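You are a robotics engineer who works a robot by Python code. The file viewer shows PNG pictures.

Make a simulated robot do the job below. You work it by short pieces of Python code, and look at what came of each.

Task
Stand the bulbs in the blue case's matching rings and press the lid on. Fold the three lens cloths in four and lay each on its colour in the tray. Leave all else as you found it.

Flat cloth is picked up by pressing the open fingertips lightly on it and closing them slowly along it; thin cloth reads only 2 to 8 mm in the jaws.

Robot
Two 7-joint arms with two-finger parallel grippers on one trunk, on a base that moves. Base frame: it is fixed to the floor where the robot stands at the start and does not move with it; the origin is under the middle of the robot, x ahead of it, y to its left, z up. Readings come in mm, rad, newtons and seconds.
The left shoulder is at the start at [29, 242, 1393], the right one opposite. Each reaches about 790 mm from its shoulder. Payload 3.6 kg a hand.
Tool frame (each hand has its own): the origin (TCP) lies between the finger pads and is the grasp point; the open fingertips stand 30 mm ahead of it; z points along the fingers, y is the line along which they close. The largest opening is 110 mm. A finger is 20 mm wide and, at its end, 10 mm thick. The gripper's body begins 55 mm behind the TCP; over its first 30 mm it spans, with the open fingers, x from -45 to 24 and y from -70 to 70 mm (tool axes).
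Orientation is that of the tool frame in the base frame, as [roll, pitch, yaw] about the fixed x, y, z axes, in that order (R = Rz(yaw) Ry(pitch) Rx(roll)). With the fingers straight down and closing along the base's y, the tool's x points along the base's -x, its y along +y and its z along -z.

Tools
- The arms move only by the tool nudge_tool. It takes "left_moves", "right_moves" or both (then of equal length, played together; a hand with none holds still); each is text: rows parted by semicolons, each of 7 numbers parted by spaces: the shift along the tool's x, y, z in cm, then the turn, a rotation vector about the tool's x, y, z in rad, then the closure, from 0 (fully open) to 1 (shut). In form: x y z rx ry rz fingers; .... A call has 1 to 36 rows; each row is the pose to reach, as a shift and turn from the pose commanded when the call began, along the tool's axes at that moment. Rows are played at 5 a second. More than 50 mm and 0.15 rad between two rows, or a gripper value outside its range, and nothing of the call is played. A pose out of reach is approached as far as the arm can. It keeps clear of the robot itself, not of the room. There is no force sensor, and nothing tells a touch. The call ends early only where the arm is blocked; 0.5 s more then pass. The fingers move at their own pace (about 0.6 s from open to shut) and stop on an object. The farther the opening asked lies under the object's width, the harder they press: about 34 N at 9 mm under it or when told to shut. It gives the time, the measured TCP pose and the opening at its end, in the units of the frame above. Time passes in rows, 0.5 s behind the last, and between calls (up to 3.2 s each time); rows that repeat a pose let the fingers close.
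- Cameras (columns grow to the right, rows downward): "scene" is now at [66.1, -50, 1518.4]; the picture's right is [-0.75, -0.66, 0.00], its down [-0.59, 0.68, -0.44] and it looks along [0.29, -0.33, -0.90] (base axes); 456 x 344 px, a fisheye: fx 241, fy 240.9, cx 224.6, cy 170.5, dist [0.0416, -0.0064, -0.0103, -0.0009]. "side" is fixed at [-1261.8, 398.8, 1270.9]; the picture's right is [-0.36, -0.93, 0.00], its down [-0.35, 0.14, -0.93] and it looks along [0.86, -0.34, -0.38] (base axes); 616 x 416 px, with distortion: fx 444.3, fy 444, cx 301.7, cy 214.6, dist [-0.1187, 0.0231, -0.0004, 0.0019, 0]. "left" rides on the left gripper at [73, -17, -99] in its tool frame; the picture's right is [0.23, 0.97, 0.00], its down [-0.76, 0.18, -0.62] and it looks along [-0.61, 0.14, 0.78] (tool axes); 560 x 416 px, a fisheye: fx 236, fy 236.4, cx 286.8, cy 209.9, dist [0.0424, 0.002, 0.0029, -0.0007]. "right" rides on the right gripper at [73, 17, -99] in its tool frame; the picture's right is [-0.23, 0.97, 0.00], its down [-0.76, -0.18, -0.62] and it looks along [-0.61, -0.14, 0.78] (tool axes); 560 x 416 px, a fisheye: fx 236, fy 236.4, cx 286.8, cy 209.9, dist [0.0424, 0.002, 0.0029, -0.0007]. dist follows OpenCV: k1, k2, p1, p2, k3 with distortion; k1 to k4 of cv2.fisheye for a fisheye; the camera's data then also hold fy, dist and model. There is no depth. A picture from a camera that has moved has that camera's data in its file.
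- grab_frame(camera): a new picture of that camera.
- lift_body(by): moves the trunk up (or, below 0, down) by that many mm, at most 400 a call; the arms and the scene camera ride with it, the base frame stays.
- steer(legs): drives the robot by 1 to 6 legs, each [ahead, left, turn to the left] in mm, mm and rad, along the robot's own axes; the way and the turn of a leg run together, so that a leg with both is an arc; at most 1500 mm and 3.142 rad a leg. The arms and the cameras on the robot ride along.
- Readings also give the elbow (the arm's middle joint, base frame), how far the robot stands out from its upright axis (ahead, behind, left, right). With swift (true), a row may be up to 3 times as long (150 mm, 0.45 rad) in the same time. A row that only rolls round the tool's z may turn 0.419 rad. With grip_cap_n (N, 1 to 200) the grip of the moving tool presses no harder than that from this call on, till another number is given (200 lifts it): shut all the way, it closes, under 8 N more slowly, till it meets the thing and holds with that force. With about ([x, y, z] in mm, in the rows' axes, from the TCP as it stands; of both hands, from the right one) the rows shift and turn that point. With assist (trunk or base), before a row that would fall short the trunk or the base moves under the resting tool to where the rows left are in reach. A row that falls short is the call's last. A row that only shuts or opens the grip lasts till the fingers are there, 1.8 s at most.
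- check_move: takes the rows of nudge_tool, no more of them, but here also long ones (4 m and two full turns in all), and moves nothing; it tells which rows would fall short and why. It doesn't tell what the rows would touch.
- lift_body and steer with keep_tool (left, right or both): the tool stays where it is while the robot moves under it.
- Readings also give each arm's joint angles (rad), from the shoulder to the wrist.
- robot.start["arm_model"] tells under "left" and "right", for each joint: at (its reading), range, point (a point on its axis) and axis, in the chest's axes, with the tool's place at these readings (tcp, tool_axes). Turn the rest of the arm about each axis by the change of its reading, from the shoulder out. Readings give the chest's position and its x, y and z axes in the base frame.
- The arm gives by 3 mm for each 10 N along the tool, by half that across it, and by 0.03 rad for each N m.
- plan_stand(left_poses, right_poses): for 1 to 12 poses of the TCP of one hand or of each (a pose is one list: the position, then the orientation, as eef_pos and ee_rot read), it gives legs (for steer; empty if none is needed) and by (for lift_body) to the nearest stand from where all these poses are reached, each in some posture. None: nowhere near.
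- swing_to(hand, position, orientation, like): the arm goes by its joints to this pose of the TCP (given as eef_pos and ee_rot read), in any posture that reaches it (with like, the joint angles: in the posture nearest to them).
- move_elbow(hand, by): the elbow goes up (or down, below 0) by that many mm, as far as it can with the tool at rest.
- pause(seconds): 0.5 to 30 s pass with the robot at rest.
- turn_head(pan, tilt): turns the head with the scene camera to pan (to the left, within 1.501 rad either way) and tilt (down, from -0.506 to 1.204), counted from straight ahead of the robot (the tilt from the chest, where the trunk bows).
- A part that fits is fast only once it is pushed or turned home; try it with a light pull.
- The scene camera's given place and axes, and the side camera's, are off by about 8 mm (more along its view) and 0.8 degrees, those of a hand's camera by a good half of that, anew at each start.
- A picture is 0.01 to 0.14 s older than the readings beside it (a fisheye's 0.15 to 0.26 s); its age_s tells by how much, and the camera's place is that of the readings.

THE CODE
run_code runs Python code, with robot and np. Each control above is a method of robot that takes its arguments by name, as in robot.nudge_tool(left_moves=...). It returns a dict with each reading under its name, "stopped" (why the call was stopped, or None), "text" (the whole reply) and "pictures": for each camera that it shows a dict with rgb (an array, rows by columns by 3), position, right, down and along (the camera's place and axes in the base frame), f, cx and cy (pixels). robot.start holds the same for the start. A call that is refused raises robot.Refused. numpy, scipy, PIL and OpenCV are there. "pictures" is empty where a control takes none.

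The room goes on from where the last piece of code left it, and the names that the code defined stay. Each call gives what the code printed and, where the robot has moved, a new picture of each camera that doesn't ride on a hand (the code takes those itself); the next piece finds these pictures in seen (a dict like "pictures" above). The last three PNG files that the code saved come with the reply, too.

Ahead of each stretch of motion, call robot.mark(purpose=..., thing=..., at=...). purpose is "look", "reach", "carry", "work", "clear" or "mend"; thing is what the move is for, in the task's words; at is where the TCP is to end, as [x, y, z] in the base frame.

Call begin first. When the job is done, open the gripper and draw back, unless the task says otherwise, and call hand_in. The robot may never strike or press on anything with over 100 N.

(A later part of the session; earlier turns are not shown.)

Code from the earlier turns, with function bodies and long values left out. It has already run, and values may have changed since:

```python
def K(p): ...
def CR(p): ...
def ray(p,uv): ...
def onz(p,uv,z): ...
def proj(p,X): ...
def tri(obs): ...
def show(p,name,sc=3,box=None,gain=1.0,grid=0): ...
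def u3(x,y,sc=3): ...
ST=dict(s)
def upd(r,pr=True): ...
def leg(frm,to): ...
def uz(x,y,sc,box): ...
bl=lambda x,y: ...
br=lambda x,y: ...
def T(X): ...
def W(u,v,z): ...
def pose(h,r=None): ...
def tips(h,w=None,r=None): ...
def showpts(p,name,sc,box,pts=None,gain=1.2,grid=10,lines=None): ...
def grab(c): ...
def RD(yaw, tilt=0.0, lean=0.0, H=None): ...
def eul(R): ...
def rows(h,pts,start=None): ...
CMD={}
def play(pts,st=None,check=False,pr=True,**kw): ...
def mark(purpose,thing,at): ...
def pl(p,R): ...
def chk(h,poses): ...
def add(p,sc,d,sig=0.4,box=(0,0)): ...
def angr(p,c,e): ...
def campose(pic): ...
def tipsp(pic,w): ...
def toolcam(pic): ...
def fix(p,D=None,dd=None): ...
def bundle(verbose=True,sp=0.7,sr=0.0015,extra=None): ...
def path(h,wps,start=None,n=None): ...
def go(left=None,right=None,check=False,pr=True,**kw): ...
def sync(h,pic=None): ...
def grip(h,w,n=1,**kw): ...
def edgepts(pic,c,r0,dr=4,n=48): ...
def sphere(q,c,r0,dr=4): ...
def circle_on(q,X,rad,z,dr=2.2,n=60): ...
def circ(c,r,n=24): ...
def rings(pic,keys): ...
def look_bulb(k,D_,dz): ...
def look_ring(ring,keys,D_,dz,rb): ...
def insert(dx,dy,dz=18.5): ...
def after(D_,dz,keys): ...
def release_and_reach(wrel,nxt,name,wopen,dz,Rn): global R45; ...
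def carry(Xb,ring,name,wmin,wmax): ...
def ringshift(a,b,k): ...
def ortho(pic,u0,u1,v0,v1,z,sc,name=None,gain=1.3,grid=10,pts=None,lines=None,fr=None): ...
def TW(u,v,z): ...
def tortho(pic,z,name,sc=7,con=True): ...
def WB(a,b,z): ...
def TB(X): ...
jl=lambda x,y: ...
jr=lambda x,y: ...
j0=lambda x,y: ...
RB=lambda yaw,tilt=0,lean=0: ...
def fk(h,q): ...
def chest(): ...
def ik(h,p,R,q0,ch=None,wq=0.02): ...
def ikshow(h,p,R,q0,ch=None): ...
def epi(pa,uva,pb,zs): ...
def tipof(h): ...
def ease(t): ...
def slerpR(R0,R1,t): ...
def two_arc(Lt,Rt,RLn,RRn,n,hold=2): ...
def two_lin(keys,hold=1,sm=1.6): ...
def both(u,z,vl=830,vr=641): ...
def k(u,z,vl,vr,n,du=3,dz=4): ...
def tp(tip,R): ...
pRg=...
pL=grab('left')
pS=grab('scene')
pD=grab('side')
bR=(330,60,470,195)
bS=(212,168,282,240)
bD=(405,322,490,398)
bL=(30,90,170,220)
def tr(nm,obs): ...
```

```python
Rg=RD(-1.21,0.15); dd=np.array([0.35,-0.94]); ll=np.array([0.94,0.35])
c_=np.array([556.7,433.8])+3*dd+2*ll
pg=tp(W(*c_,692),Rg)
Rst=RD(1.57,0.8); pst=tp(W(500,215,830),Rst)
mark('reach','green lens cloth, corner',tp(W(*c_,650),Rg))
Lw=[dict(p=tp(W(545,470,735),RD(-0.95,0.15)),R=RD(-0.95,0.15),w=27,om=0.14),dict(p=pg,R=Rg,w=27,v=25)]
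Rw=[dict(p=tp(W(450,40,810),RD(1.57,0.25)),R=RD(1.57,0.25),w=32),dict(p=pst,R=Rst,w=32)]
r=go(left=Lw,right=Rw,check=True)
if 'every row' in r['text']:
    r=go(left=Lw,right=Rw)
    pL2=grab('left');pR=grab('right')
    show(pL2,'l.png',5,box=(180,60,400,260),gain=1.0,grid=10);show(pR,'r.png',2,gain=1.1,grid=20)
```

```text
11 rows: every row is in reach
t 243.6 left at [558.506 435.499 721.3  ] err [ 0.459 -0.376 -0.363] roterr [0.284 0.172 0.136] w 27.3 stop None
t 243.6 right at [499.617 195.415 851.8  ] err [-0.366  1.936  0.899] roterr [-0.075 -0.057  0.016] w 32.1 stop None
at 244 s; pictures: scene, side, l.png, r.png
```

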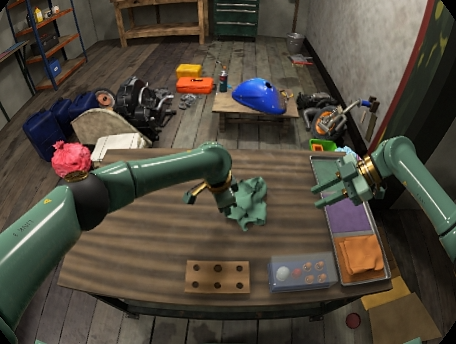

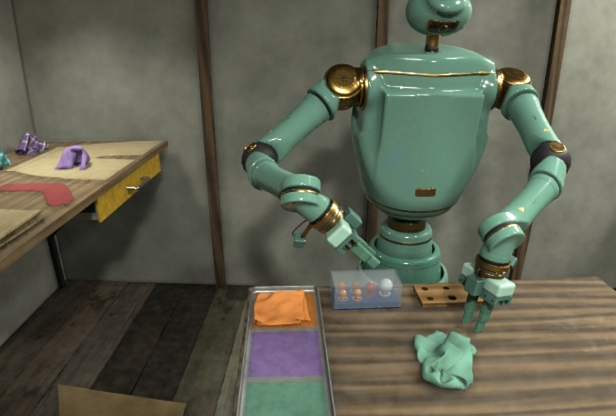

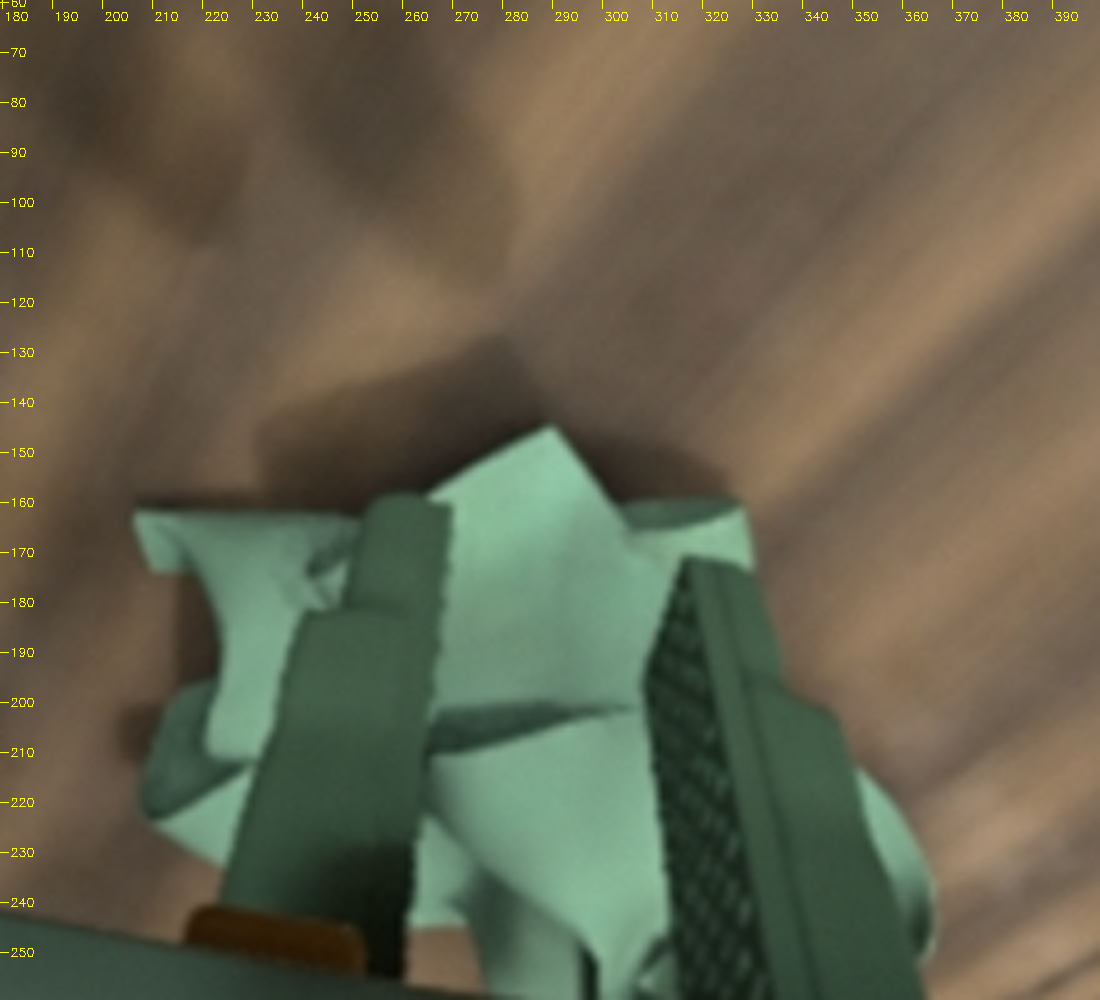

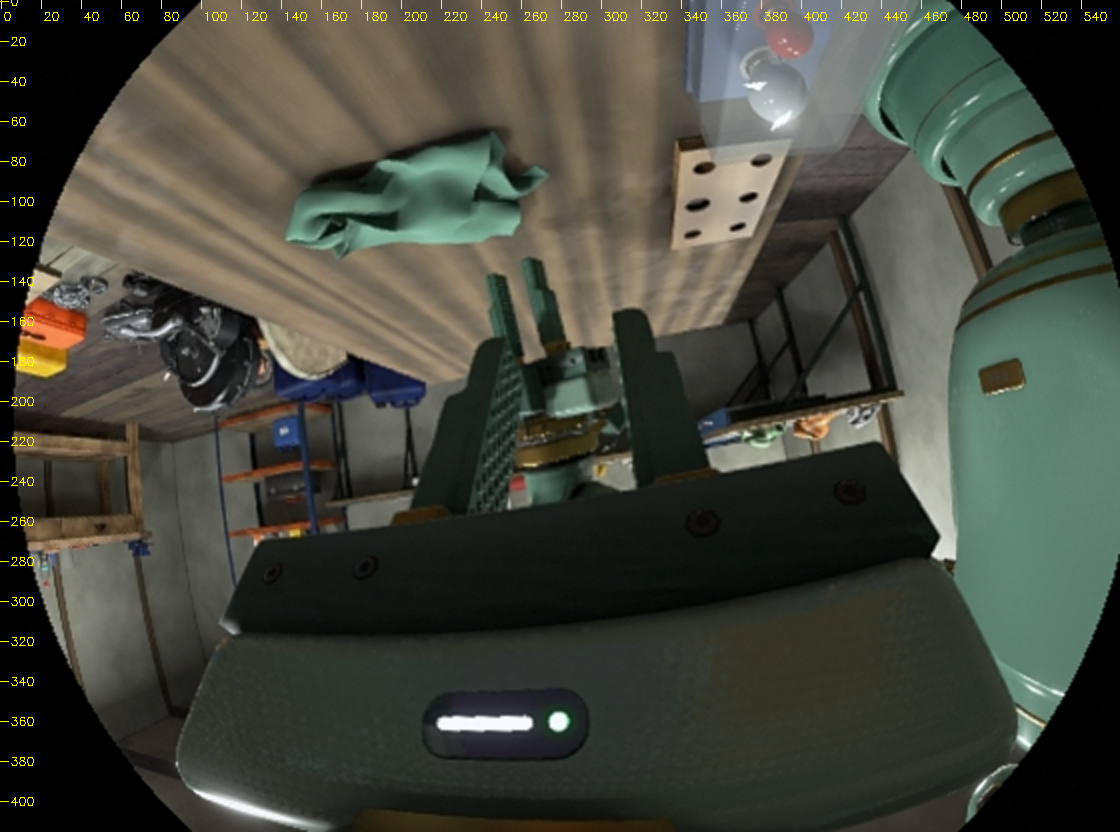

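```python
b2=(180,60,400,260)
G1=tr('G1',[(fix(pL2),uz(552,425,5,b2)),(fix(pL),uz(976,372,8,bL)),(fix(pRg),uz(666,962,8,bR)),(fix(pR),u3(513,237,2))])
G1=tr('G1',[(fix(pL2),uz(552,425,5,b2)),(fix(pRg),uz(666,962,8,bR))])
G1=tr('G1',[(fix(pL2),uz(552,425,5,b2)),(fix(pR),u3(513,237,2))])
LP=tr('loop',[(fix(pL2),uz(745,508,5,b2)),(fix(pL),uz(1025,546,8,bL))])
fr=lambda c,w:[[np.r_[c+s_*dd+sg*l_*ll] for s_,l_ in [(-10,w/2),(10,w/2),(10,w/2+10),(-10,w/2+10),(-10,w/2)]] for sg in(1,-1)]
_=ortho(pL2,510,610,380,470,657,9,'o.png',gain=1.0,grid=10,lines=fr(c_,27))
```

```text
G1 [555.712 435.123 659.8  ] [0.5 1.1 2.9 2.2]
G1 [556.025 433.994 656.675] [0.7 0.7]
G1 [555.235 436.562 661.434] [0. 0.]
loop [589.652 438.681 655.256] [0.1 0.1]
at 244 s; pictures: o.png
```

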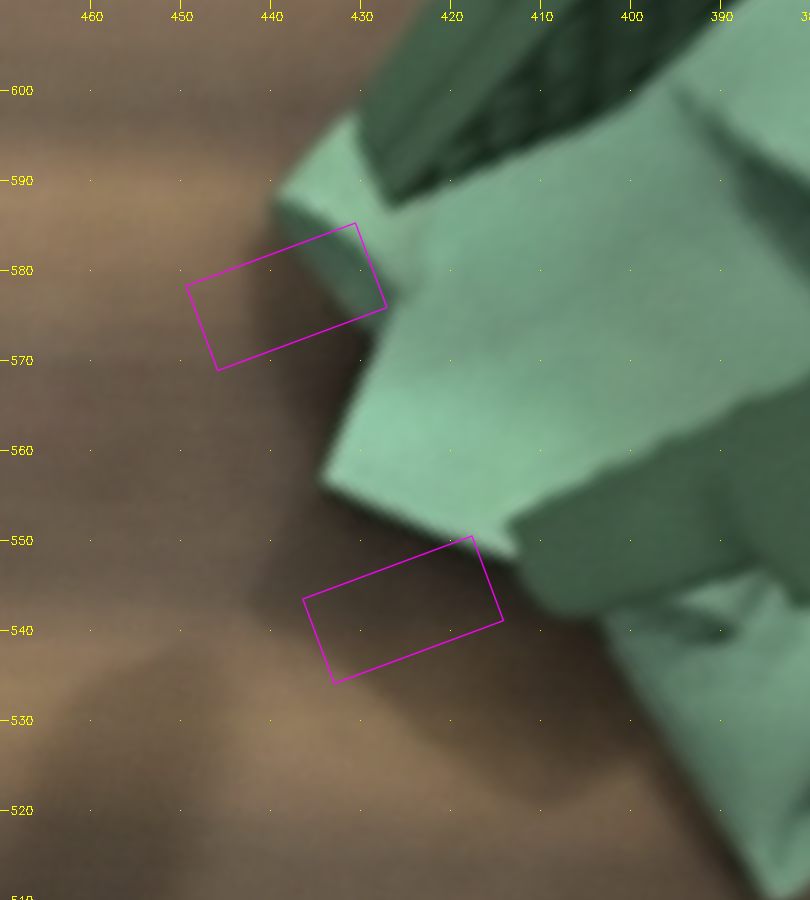

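```python
c2=c_-1.5*ll
p=tp(W(*c2,649.5),Rg)
pa=path('left',[dict(p=p,R=Rg,w=27,v=18)],CMD['left'])+[(p,Rg,27),(p,Rg,16),(p,Rg,6),(p,Rg,0),(p,Rg,0)]
r=play({'left':pa},{'left':CMD['left']},grip_cap_n=30)
pL2=grab('left');pR=grab('right')
show(pL2,'l.png',5,box=(180,60,400,260),gain=1.0,grid=10)
```

```text
t 251.0 left at [556.01  435.076 680.6  ] err [-0.627 -0.274  1.437] roterr [0.095 0.057 0.023] w 0.0 stop None
at 251 s; pictures: scene, side, l.png
```

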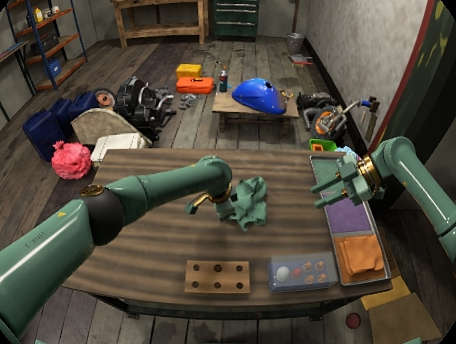

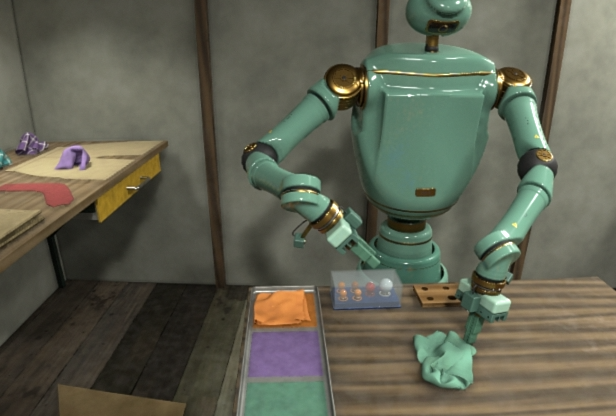

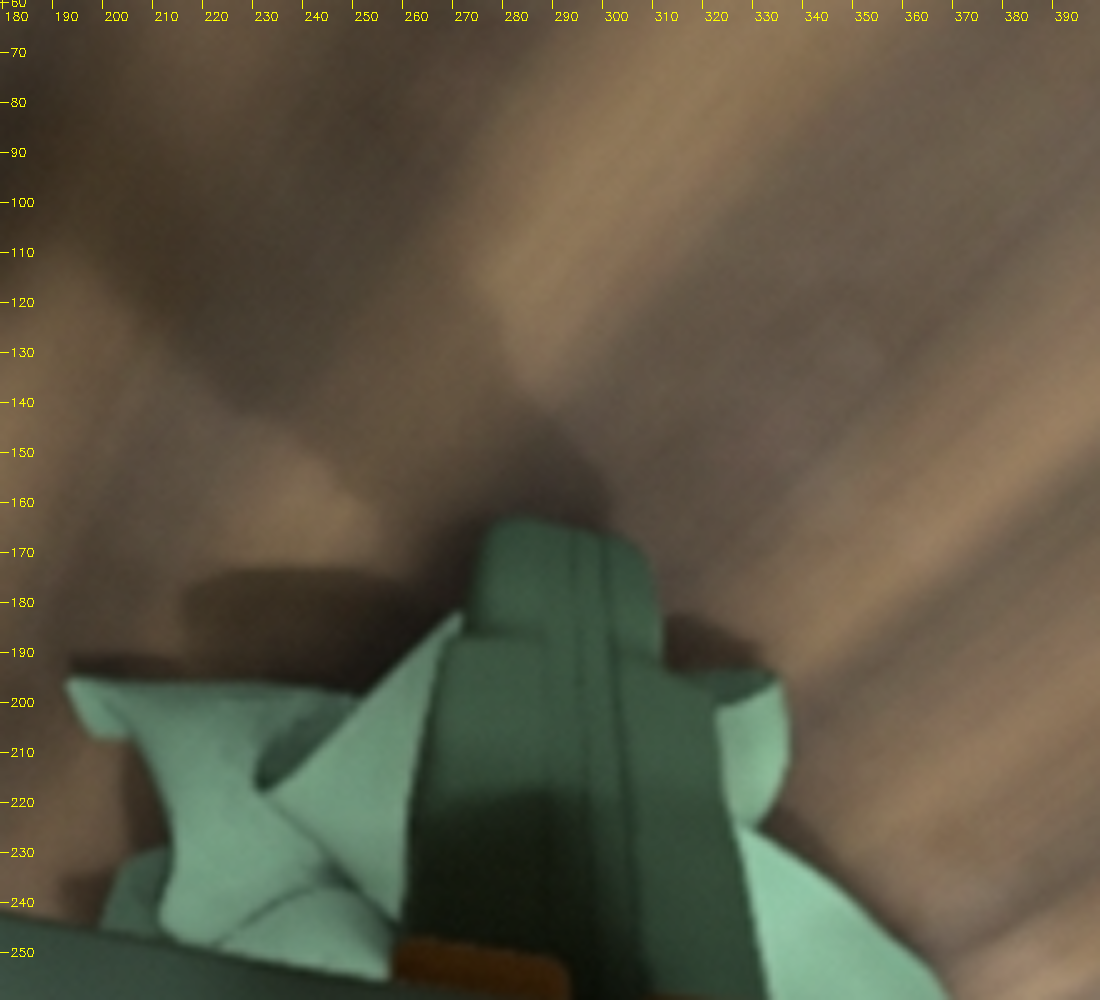

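```python
pD=grab('side');pS=grab('scene')
show(pD,'d.png',12,box=(420,305,500,385),gain=1.0,grid=5)
show(pR,'r.png',10,box=(190,55,300,150),gain=1.2,grid=10)
show(pS,'s.png',14,box=(205,175,275,240),gain=1.0,grid=5)
```

```text
at 251 s; pictures: d.png, r.png, s.png
```

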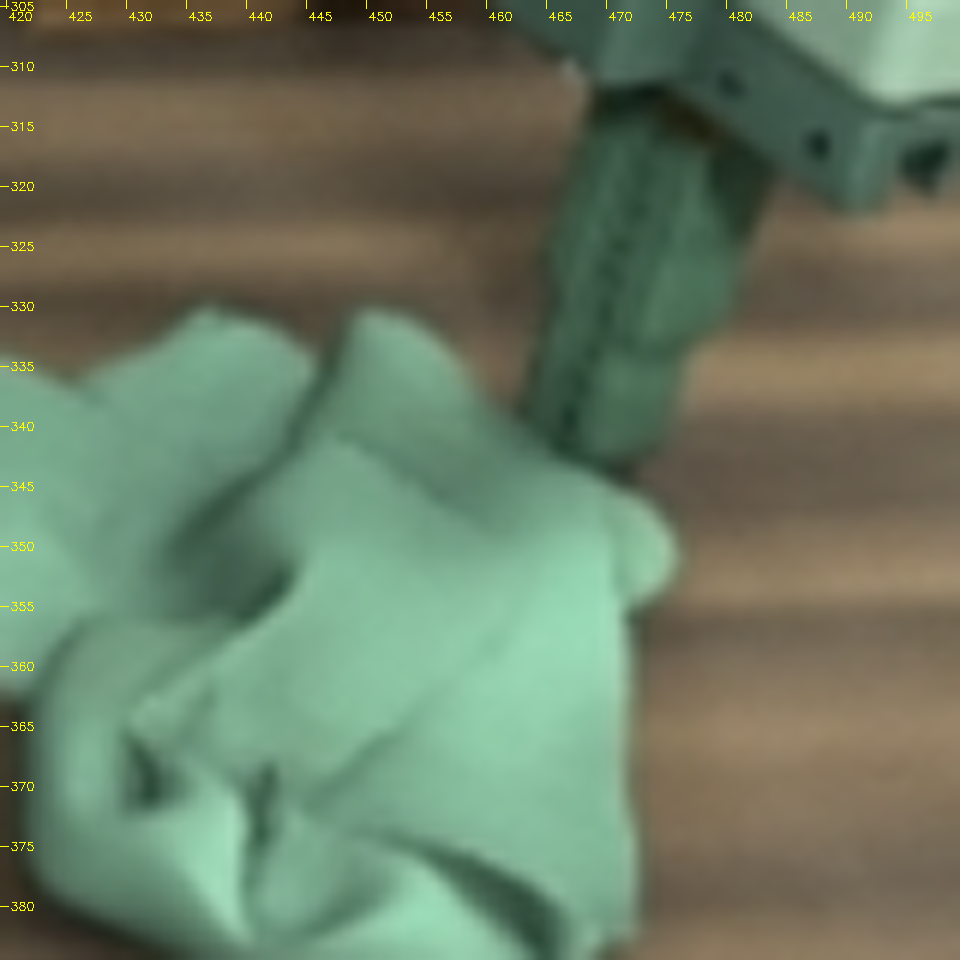

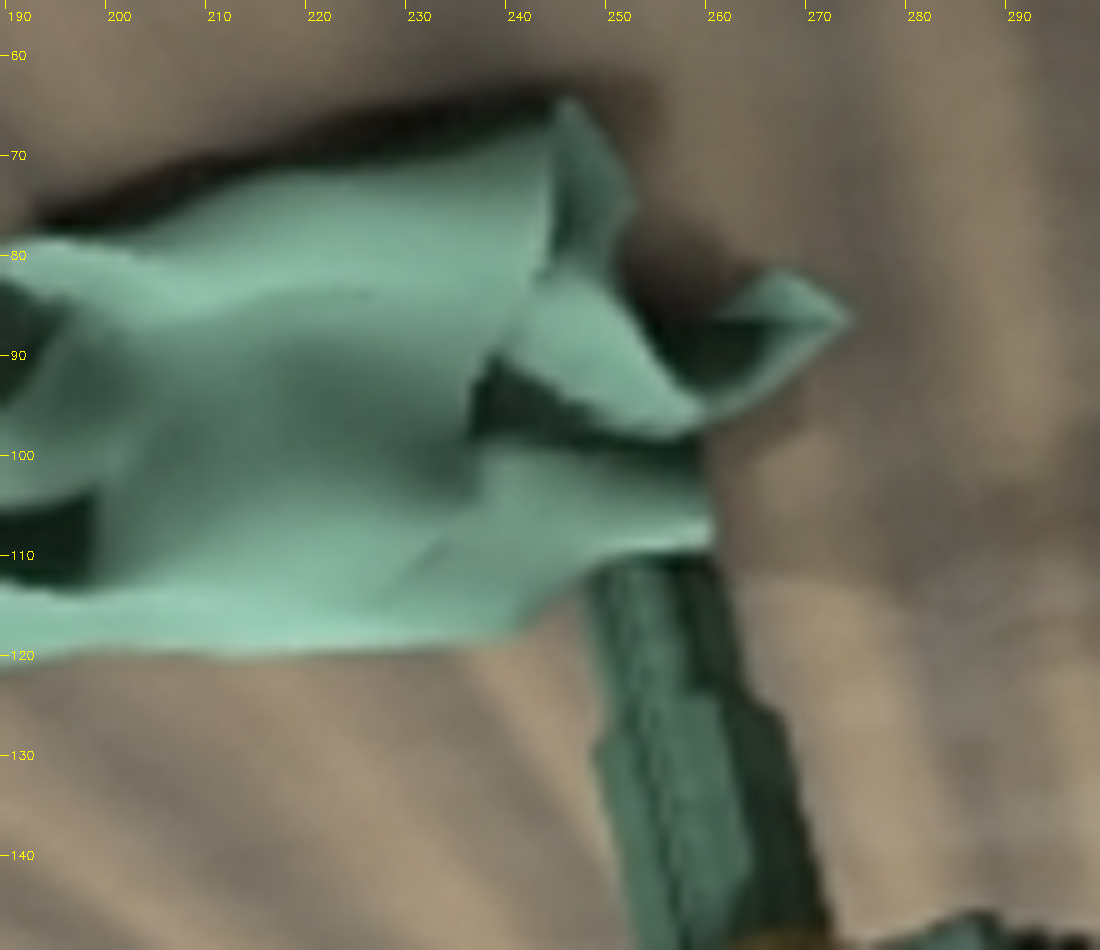

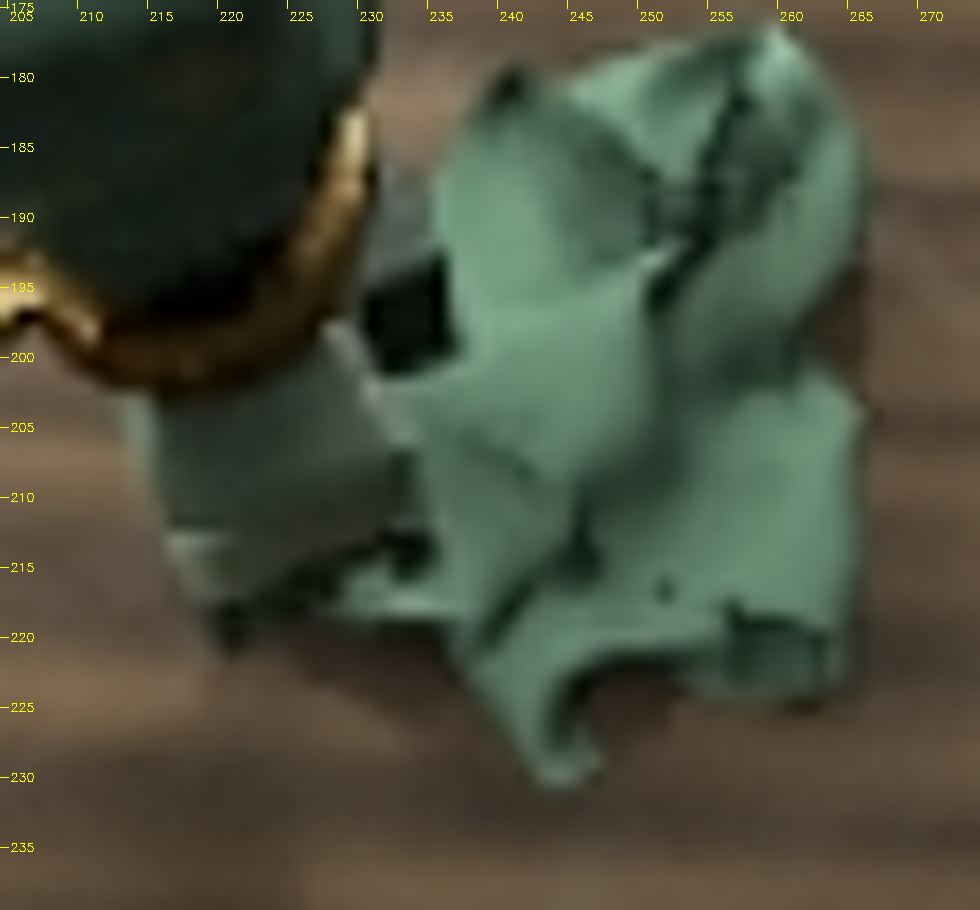

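```python
c3=np.array([556.7,433.8])+3*dd-3*ll
p=tp(W(*c3,661),Rg)
mark('mend','green lens cloth, corner',tp(W(*c3,646),Rg))
r=go(left=[dict(p=p,R=Rg,w=38,t=2,sm=1.0)])
pL2=grab('left');pR=grab('right')
show(pL2,'l.png',5,box=(180,60,400,260),gain=1.0,grid=10)
show(pR,'r.png',10,box=(190,55,300,150),gain=1.2,grid=10)
_=ortho(pL2,510,610,380,470,657,9,'o.png',gain=1.0,grid=10,lines=fr(c3,38))
```

```text
t 252.7 left at [554.91  433.647 693.4  ] err [ 1.563 -0.477  2.737] roterr [ 0.078  0.057 -0.09 ] w 37.7 stop None
at 253 s; pictures: scene, side, l.png, r.png, o.png
```

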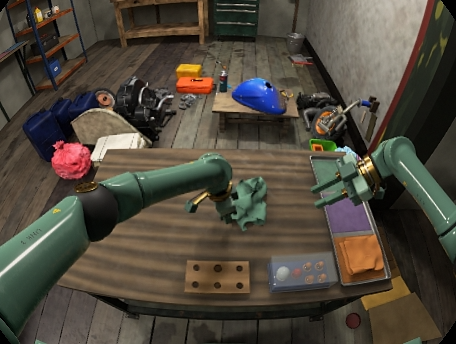

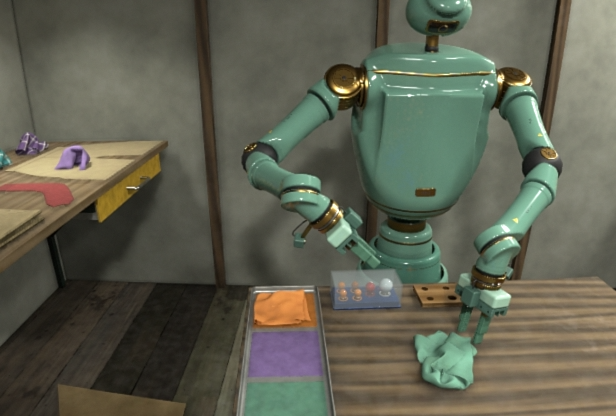

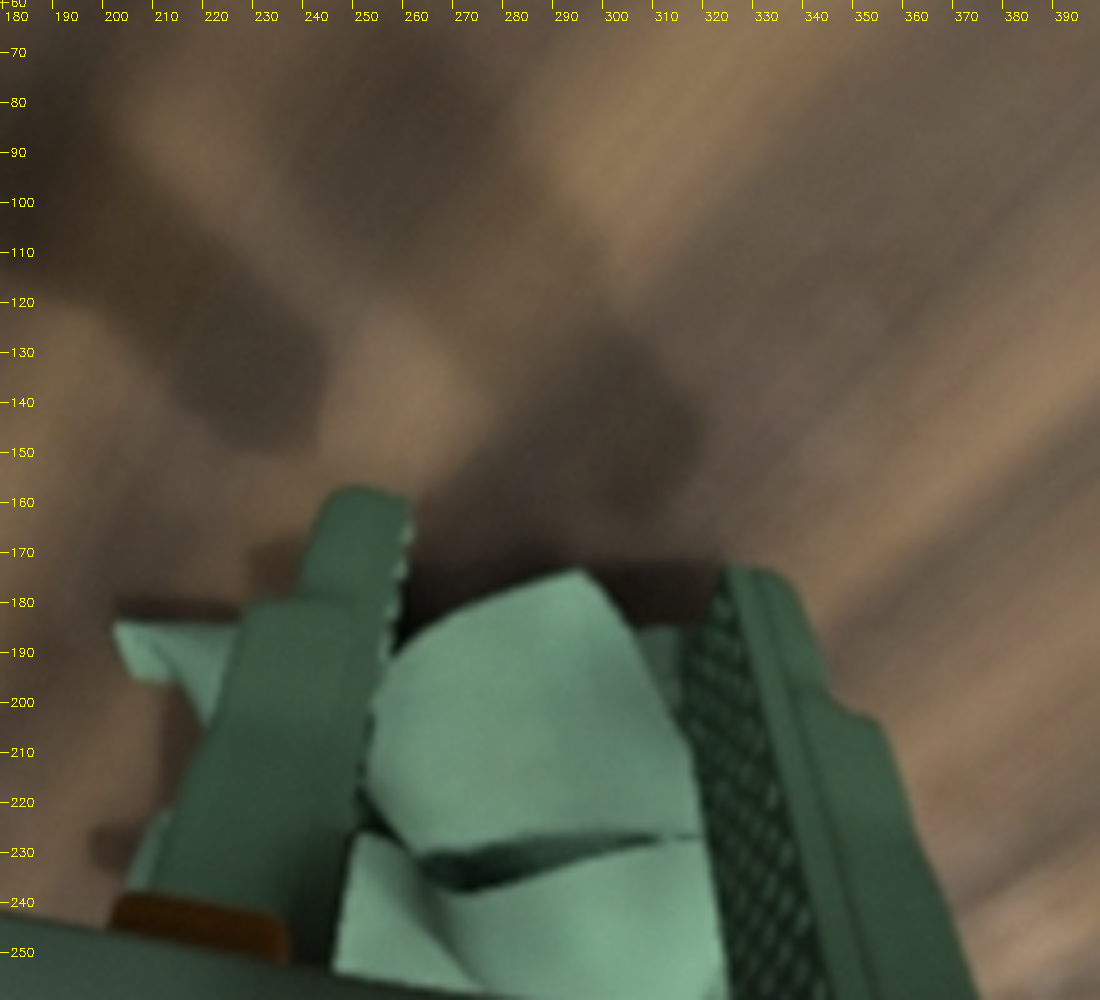

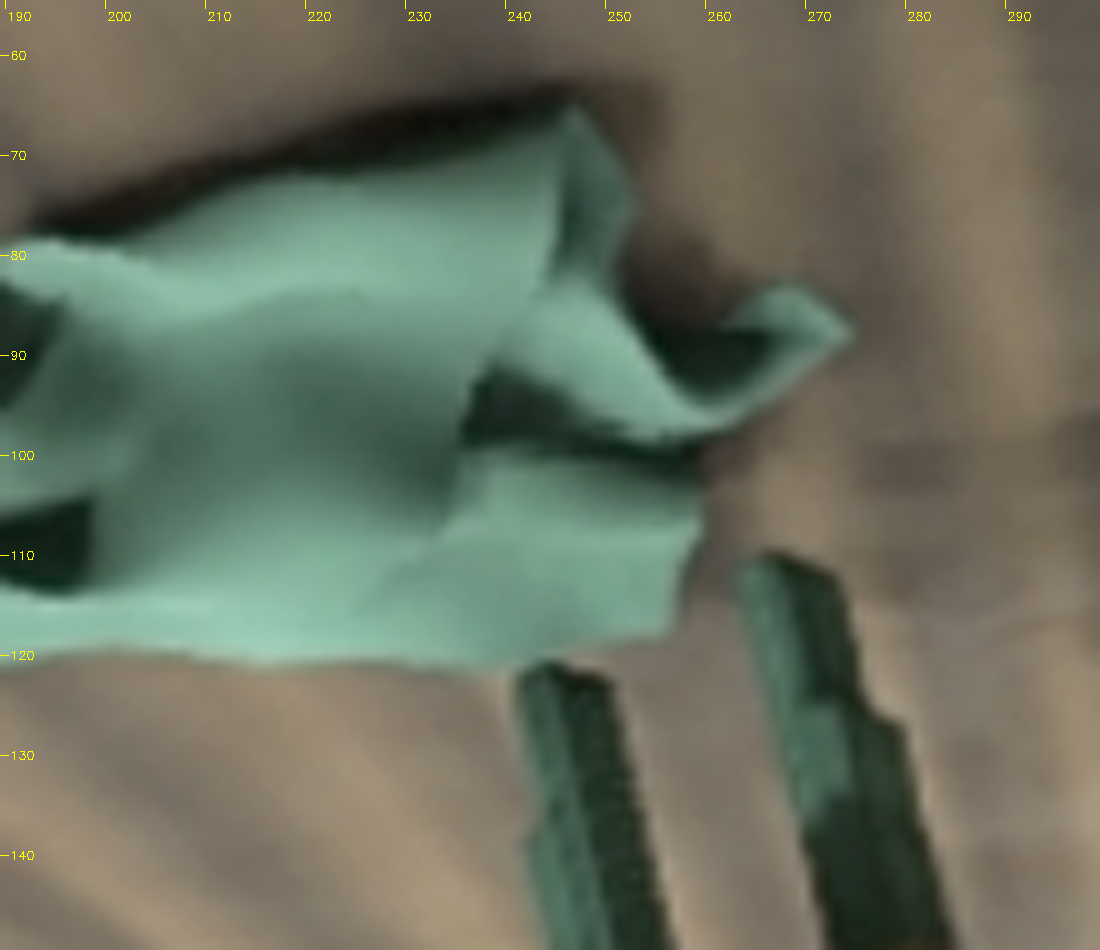

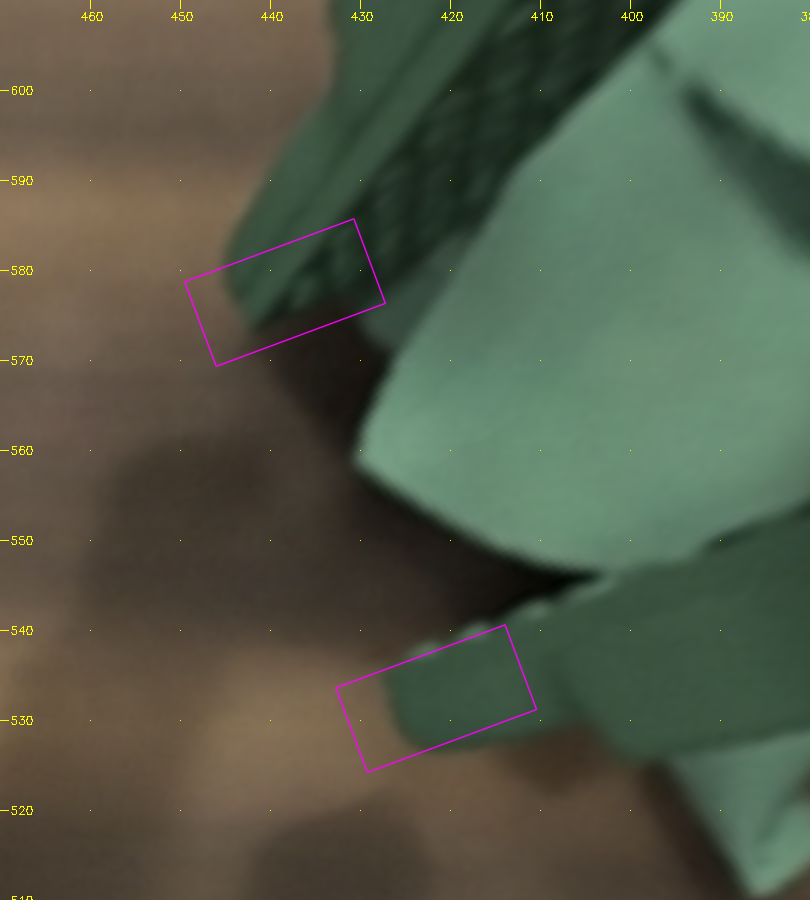

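```python
G1=tr('G1',[(fix(pL2),uz(581,568,5,b2)),(fix(pR),uz(672,632,10,(190,55)))])
g_=T(G1)[:2]; g_=(g_+np.array([559,430.7]))/2
c3=g_+5*dd-4*ll; print(c3)
p=tp(W(*c3,645.3),Rg)
pa=path('left',[dict(p=p,R=Rg,w=38,v=10)],CMD['left'])+[(p+np.array([0,0,e]),Rg,w) for e,w in ((0.01,38),(0.02,28),(0.03,18),(0.04,9),(0.05,0),(0.05,0))]
r=play({'left':pa},{'left':CMD['left']},grip_cap_n=30)
pL2=grab('left');pR=grab('right')
show(pL2,'l.png',5,box=(180,60,400,260),gain=1.0,grid=10)
show(pR,'r.png',10,box=(190,55,300,150),gain=1.2,grid=10)
```

```text
G1 [555.22  434.275 662.016] [1.2 1.2]
[555.1   426.388]
t 256.3 left at [552.818 428.293 675.7  ] err [-0.7   -2.289  0.687] roterr [ 0.078  0.115 -0.09 ] w 1.8 stop None
at 256 s; pictures: scene, side, l.png, r.png
```

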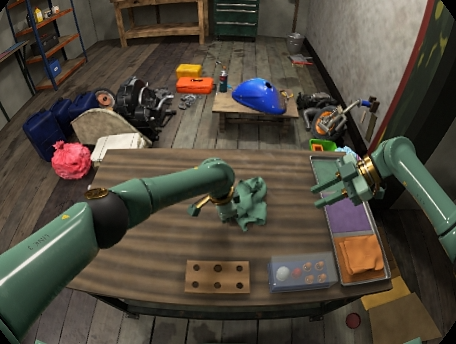

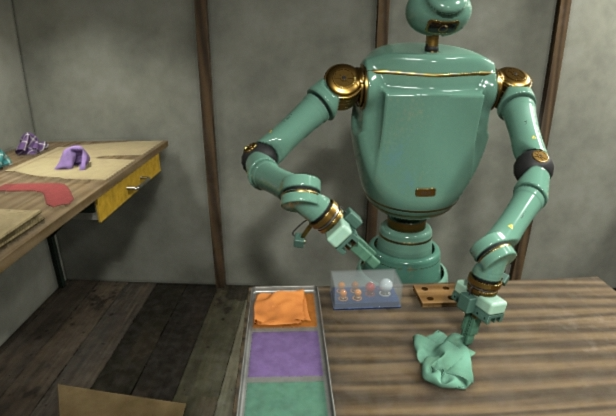

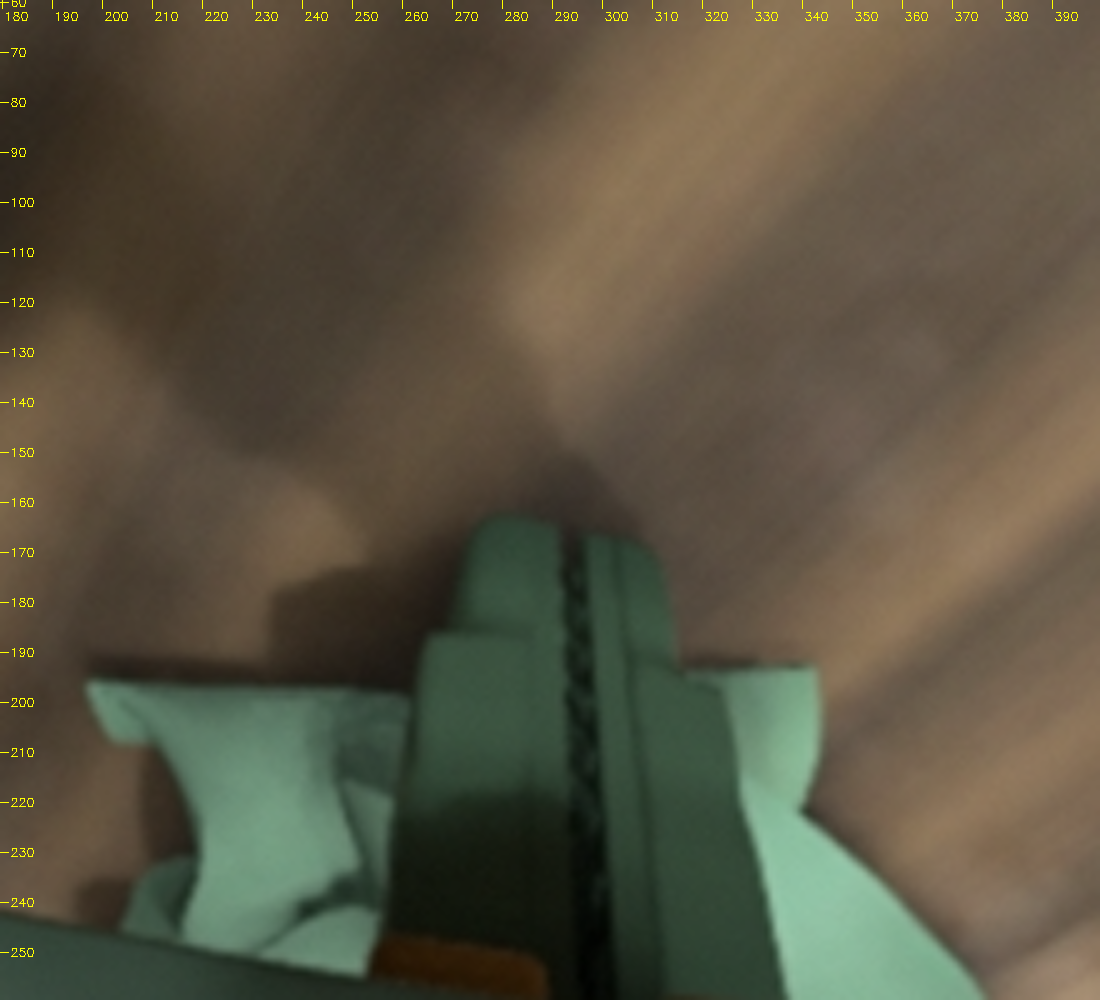

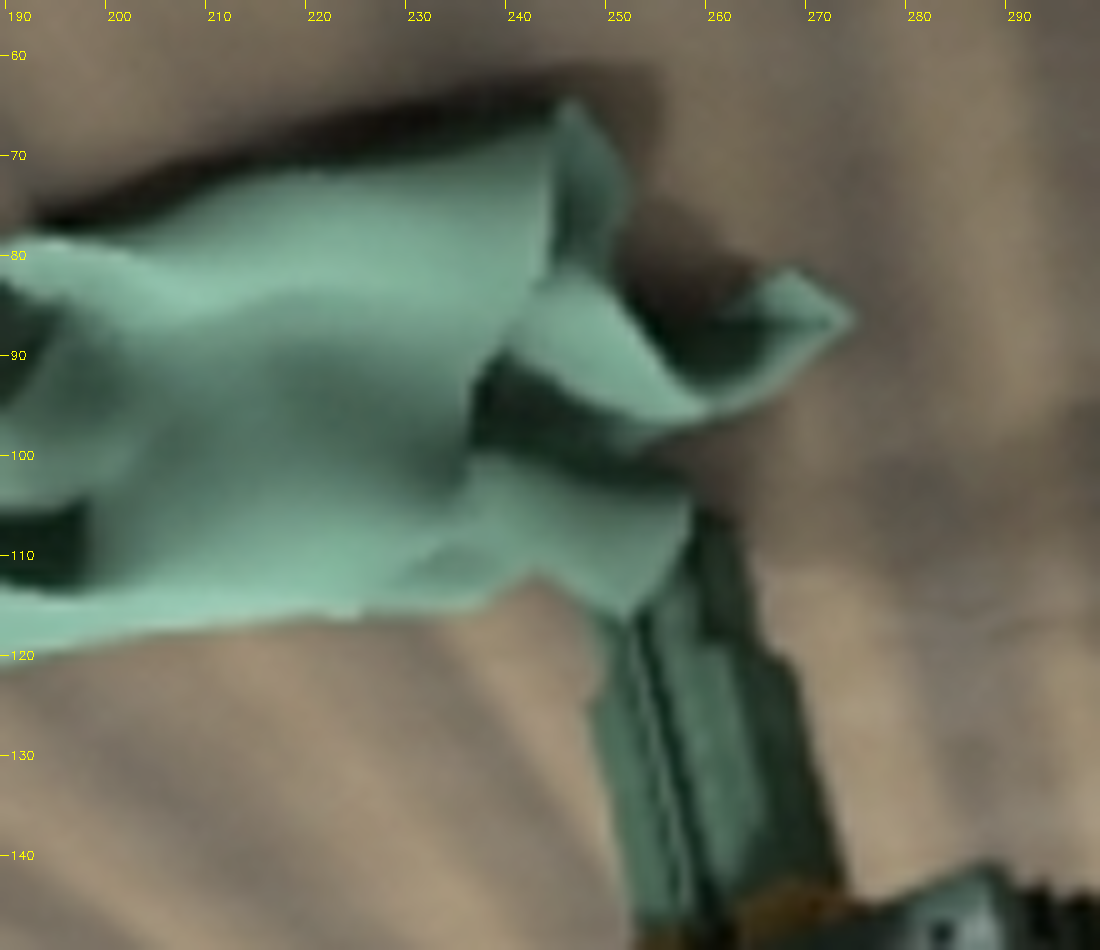

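```python
Rh=RD(-1.35,0.1); ph=tp(W(510,490,1010),Rh)
mark('work','green lens cloth, shake out by a corner',ph)
wp=[dict(p=tp(W(565,410,760),Rg),R=Rg,v=28),dict(p=tp(W(555,420,900),Rh),R=Rh,v=40),dict(p=ph,v=36)]
r=go(left=wp,check=True)
if 'every row' in r['text']:
    r=go(left=wp)
    pL=grab('left');pR=grab('right');pD=grab('side');pS=grab('scene')
    show(pR,'r.png',2,gain=1.1,grid=20);show(pD,'d.png',5,box=(420,130,580,350),gain=1.1,grid=10);show(pL,'l.png',2,gain=1.1,grid=20)
    print(ST['left_joint angles'])
```

```text
14 rows: every row is in reach
t 259.5 left at [ 510.308  495.191 1040.5  ] err [0.964 2.269 0.65 ] roterr [ 0.202 -0.172 -0.033] w 1.8 stop None
[1.927, 0.407, -1.543, 1.602, 2.358, -1.894, 0.461]
at 260 s; pictures: scene, side, r.png, d.png, l.png
```

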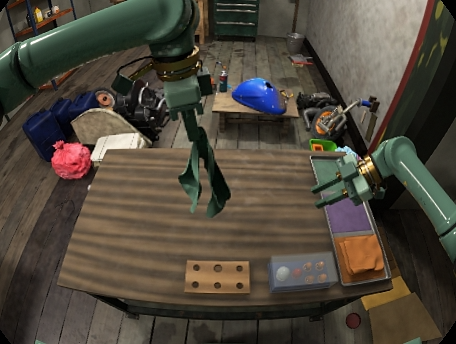

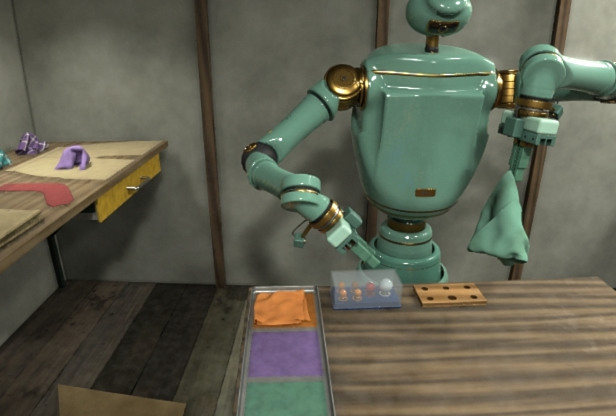

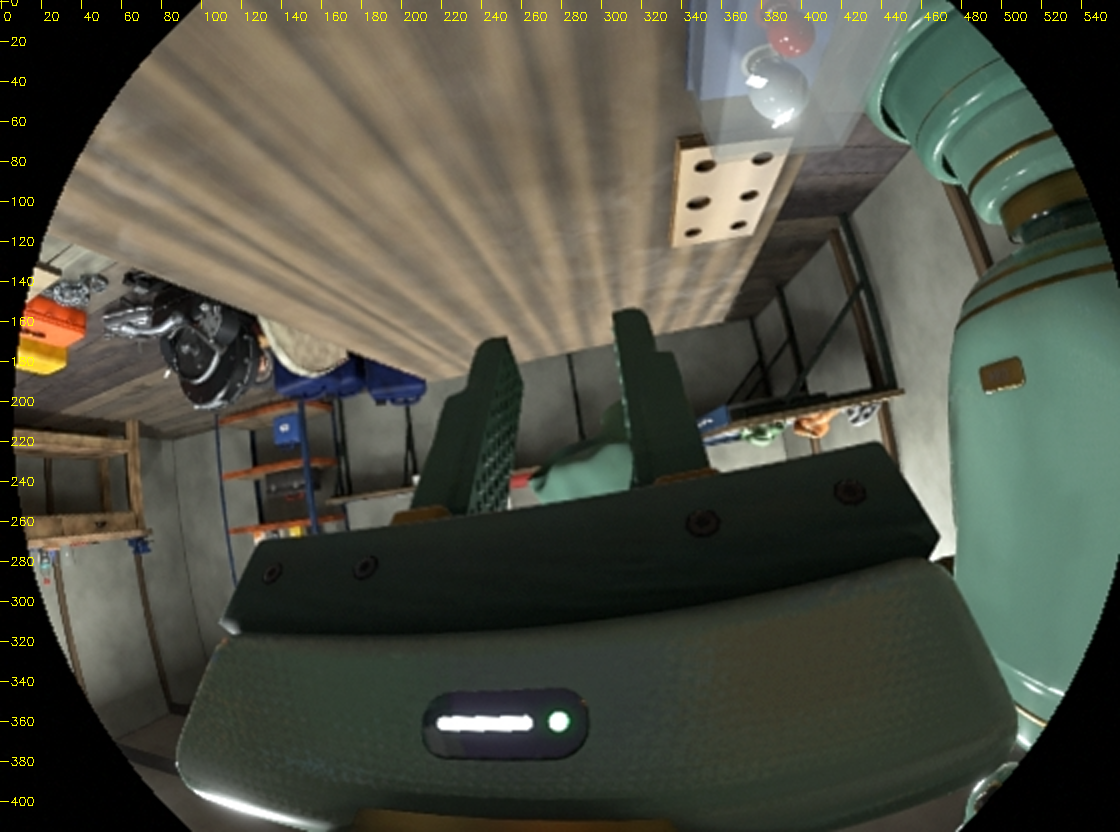

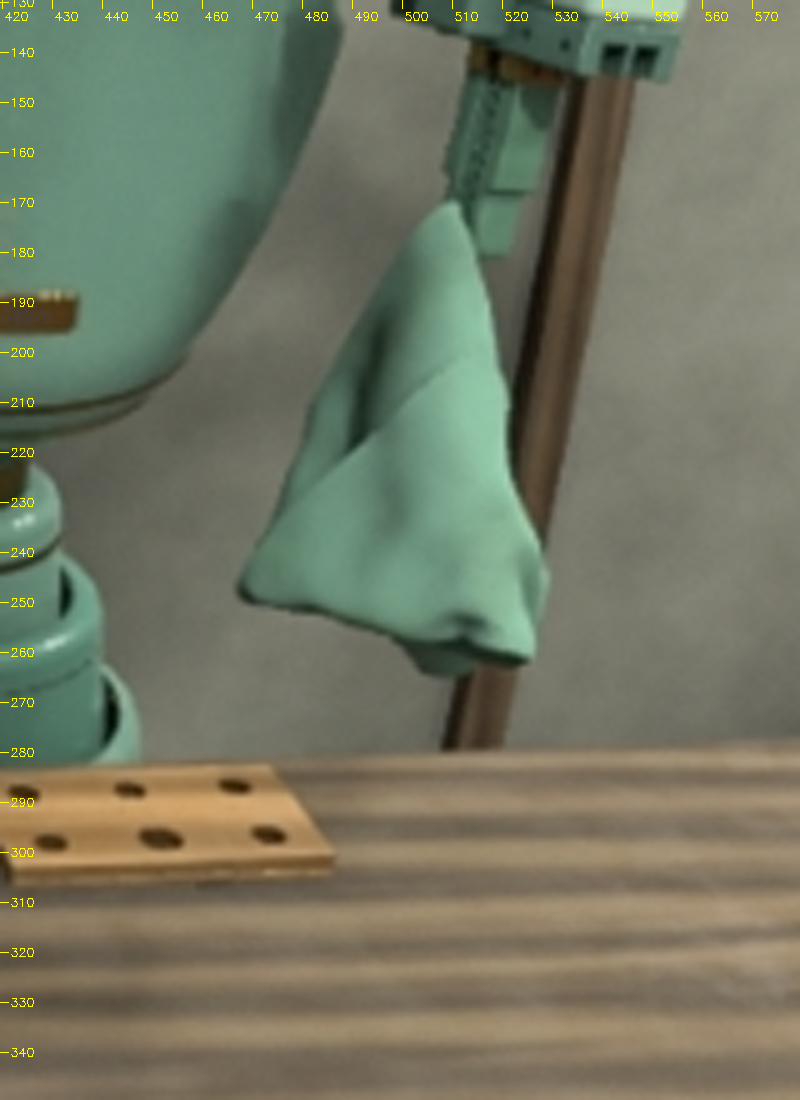

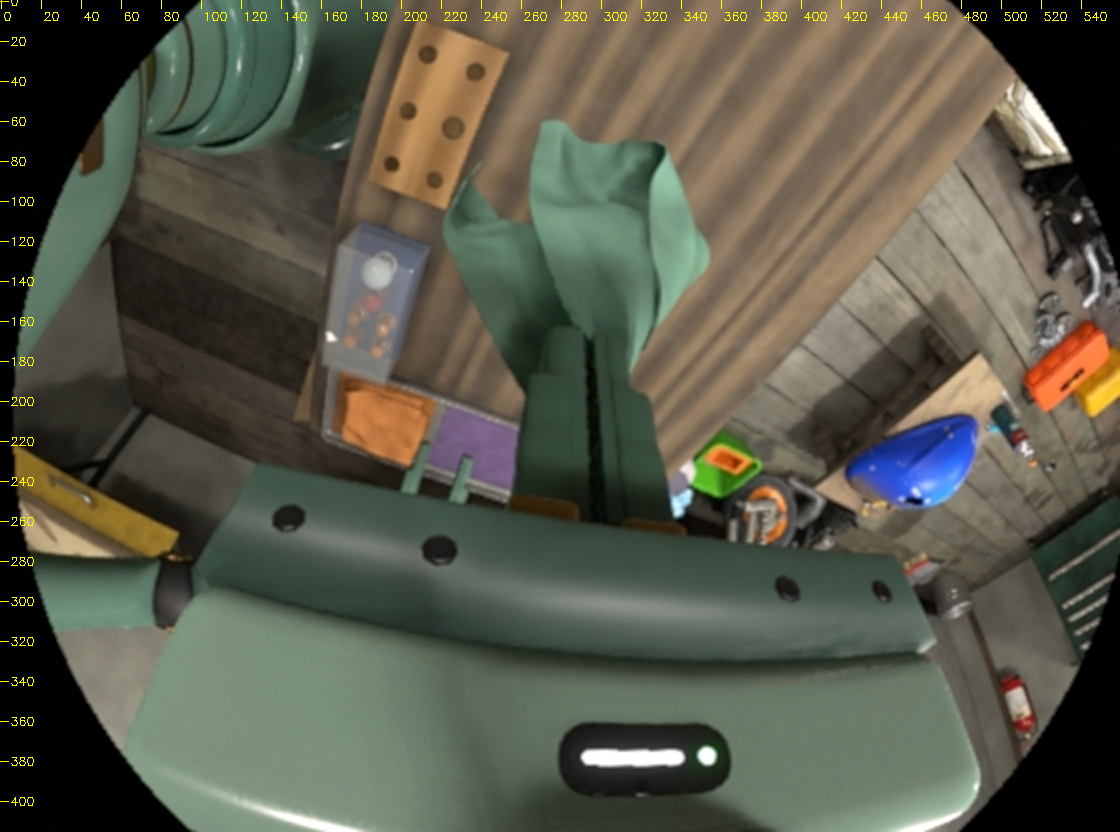

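```python
pL=grab('left');pR=grab('right');pD=grab('side');pS=grab('scene')
show(pL,'l.png',7,box=(205,45,370,205),gain=0.9,grid=10)
show(pS,'s.png',10,box=(160,110,250,225),gain=1.5,grid=10)
show(pD,'d.png',10,box=(455,160,545,275),gain=0.9,grid=10)
```

```text
at 263 s; pictures: l.png, s.png, d.png
```

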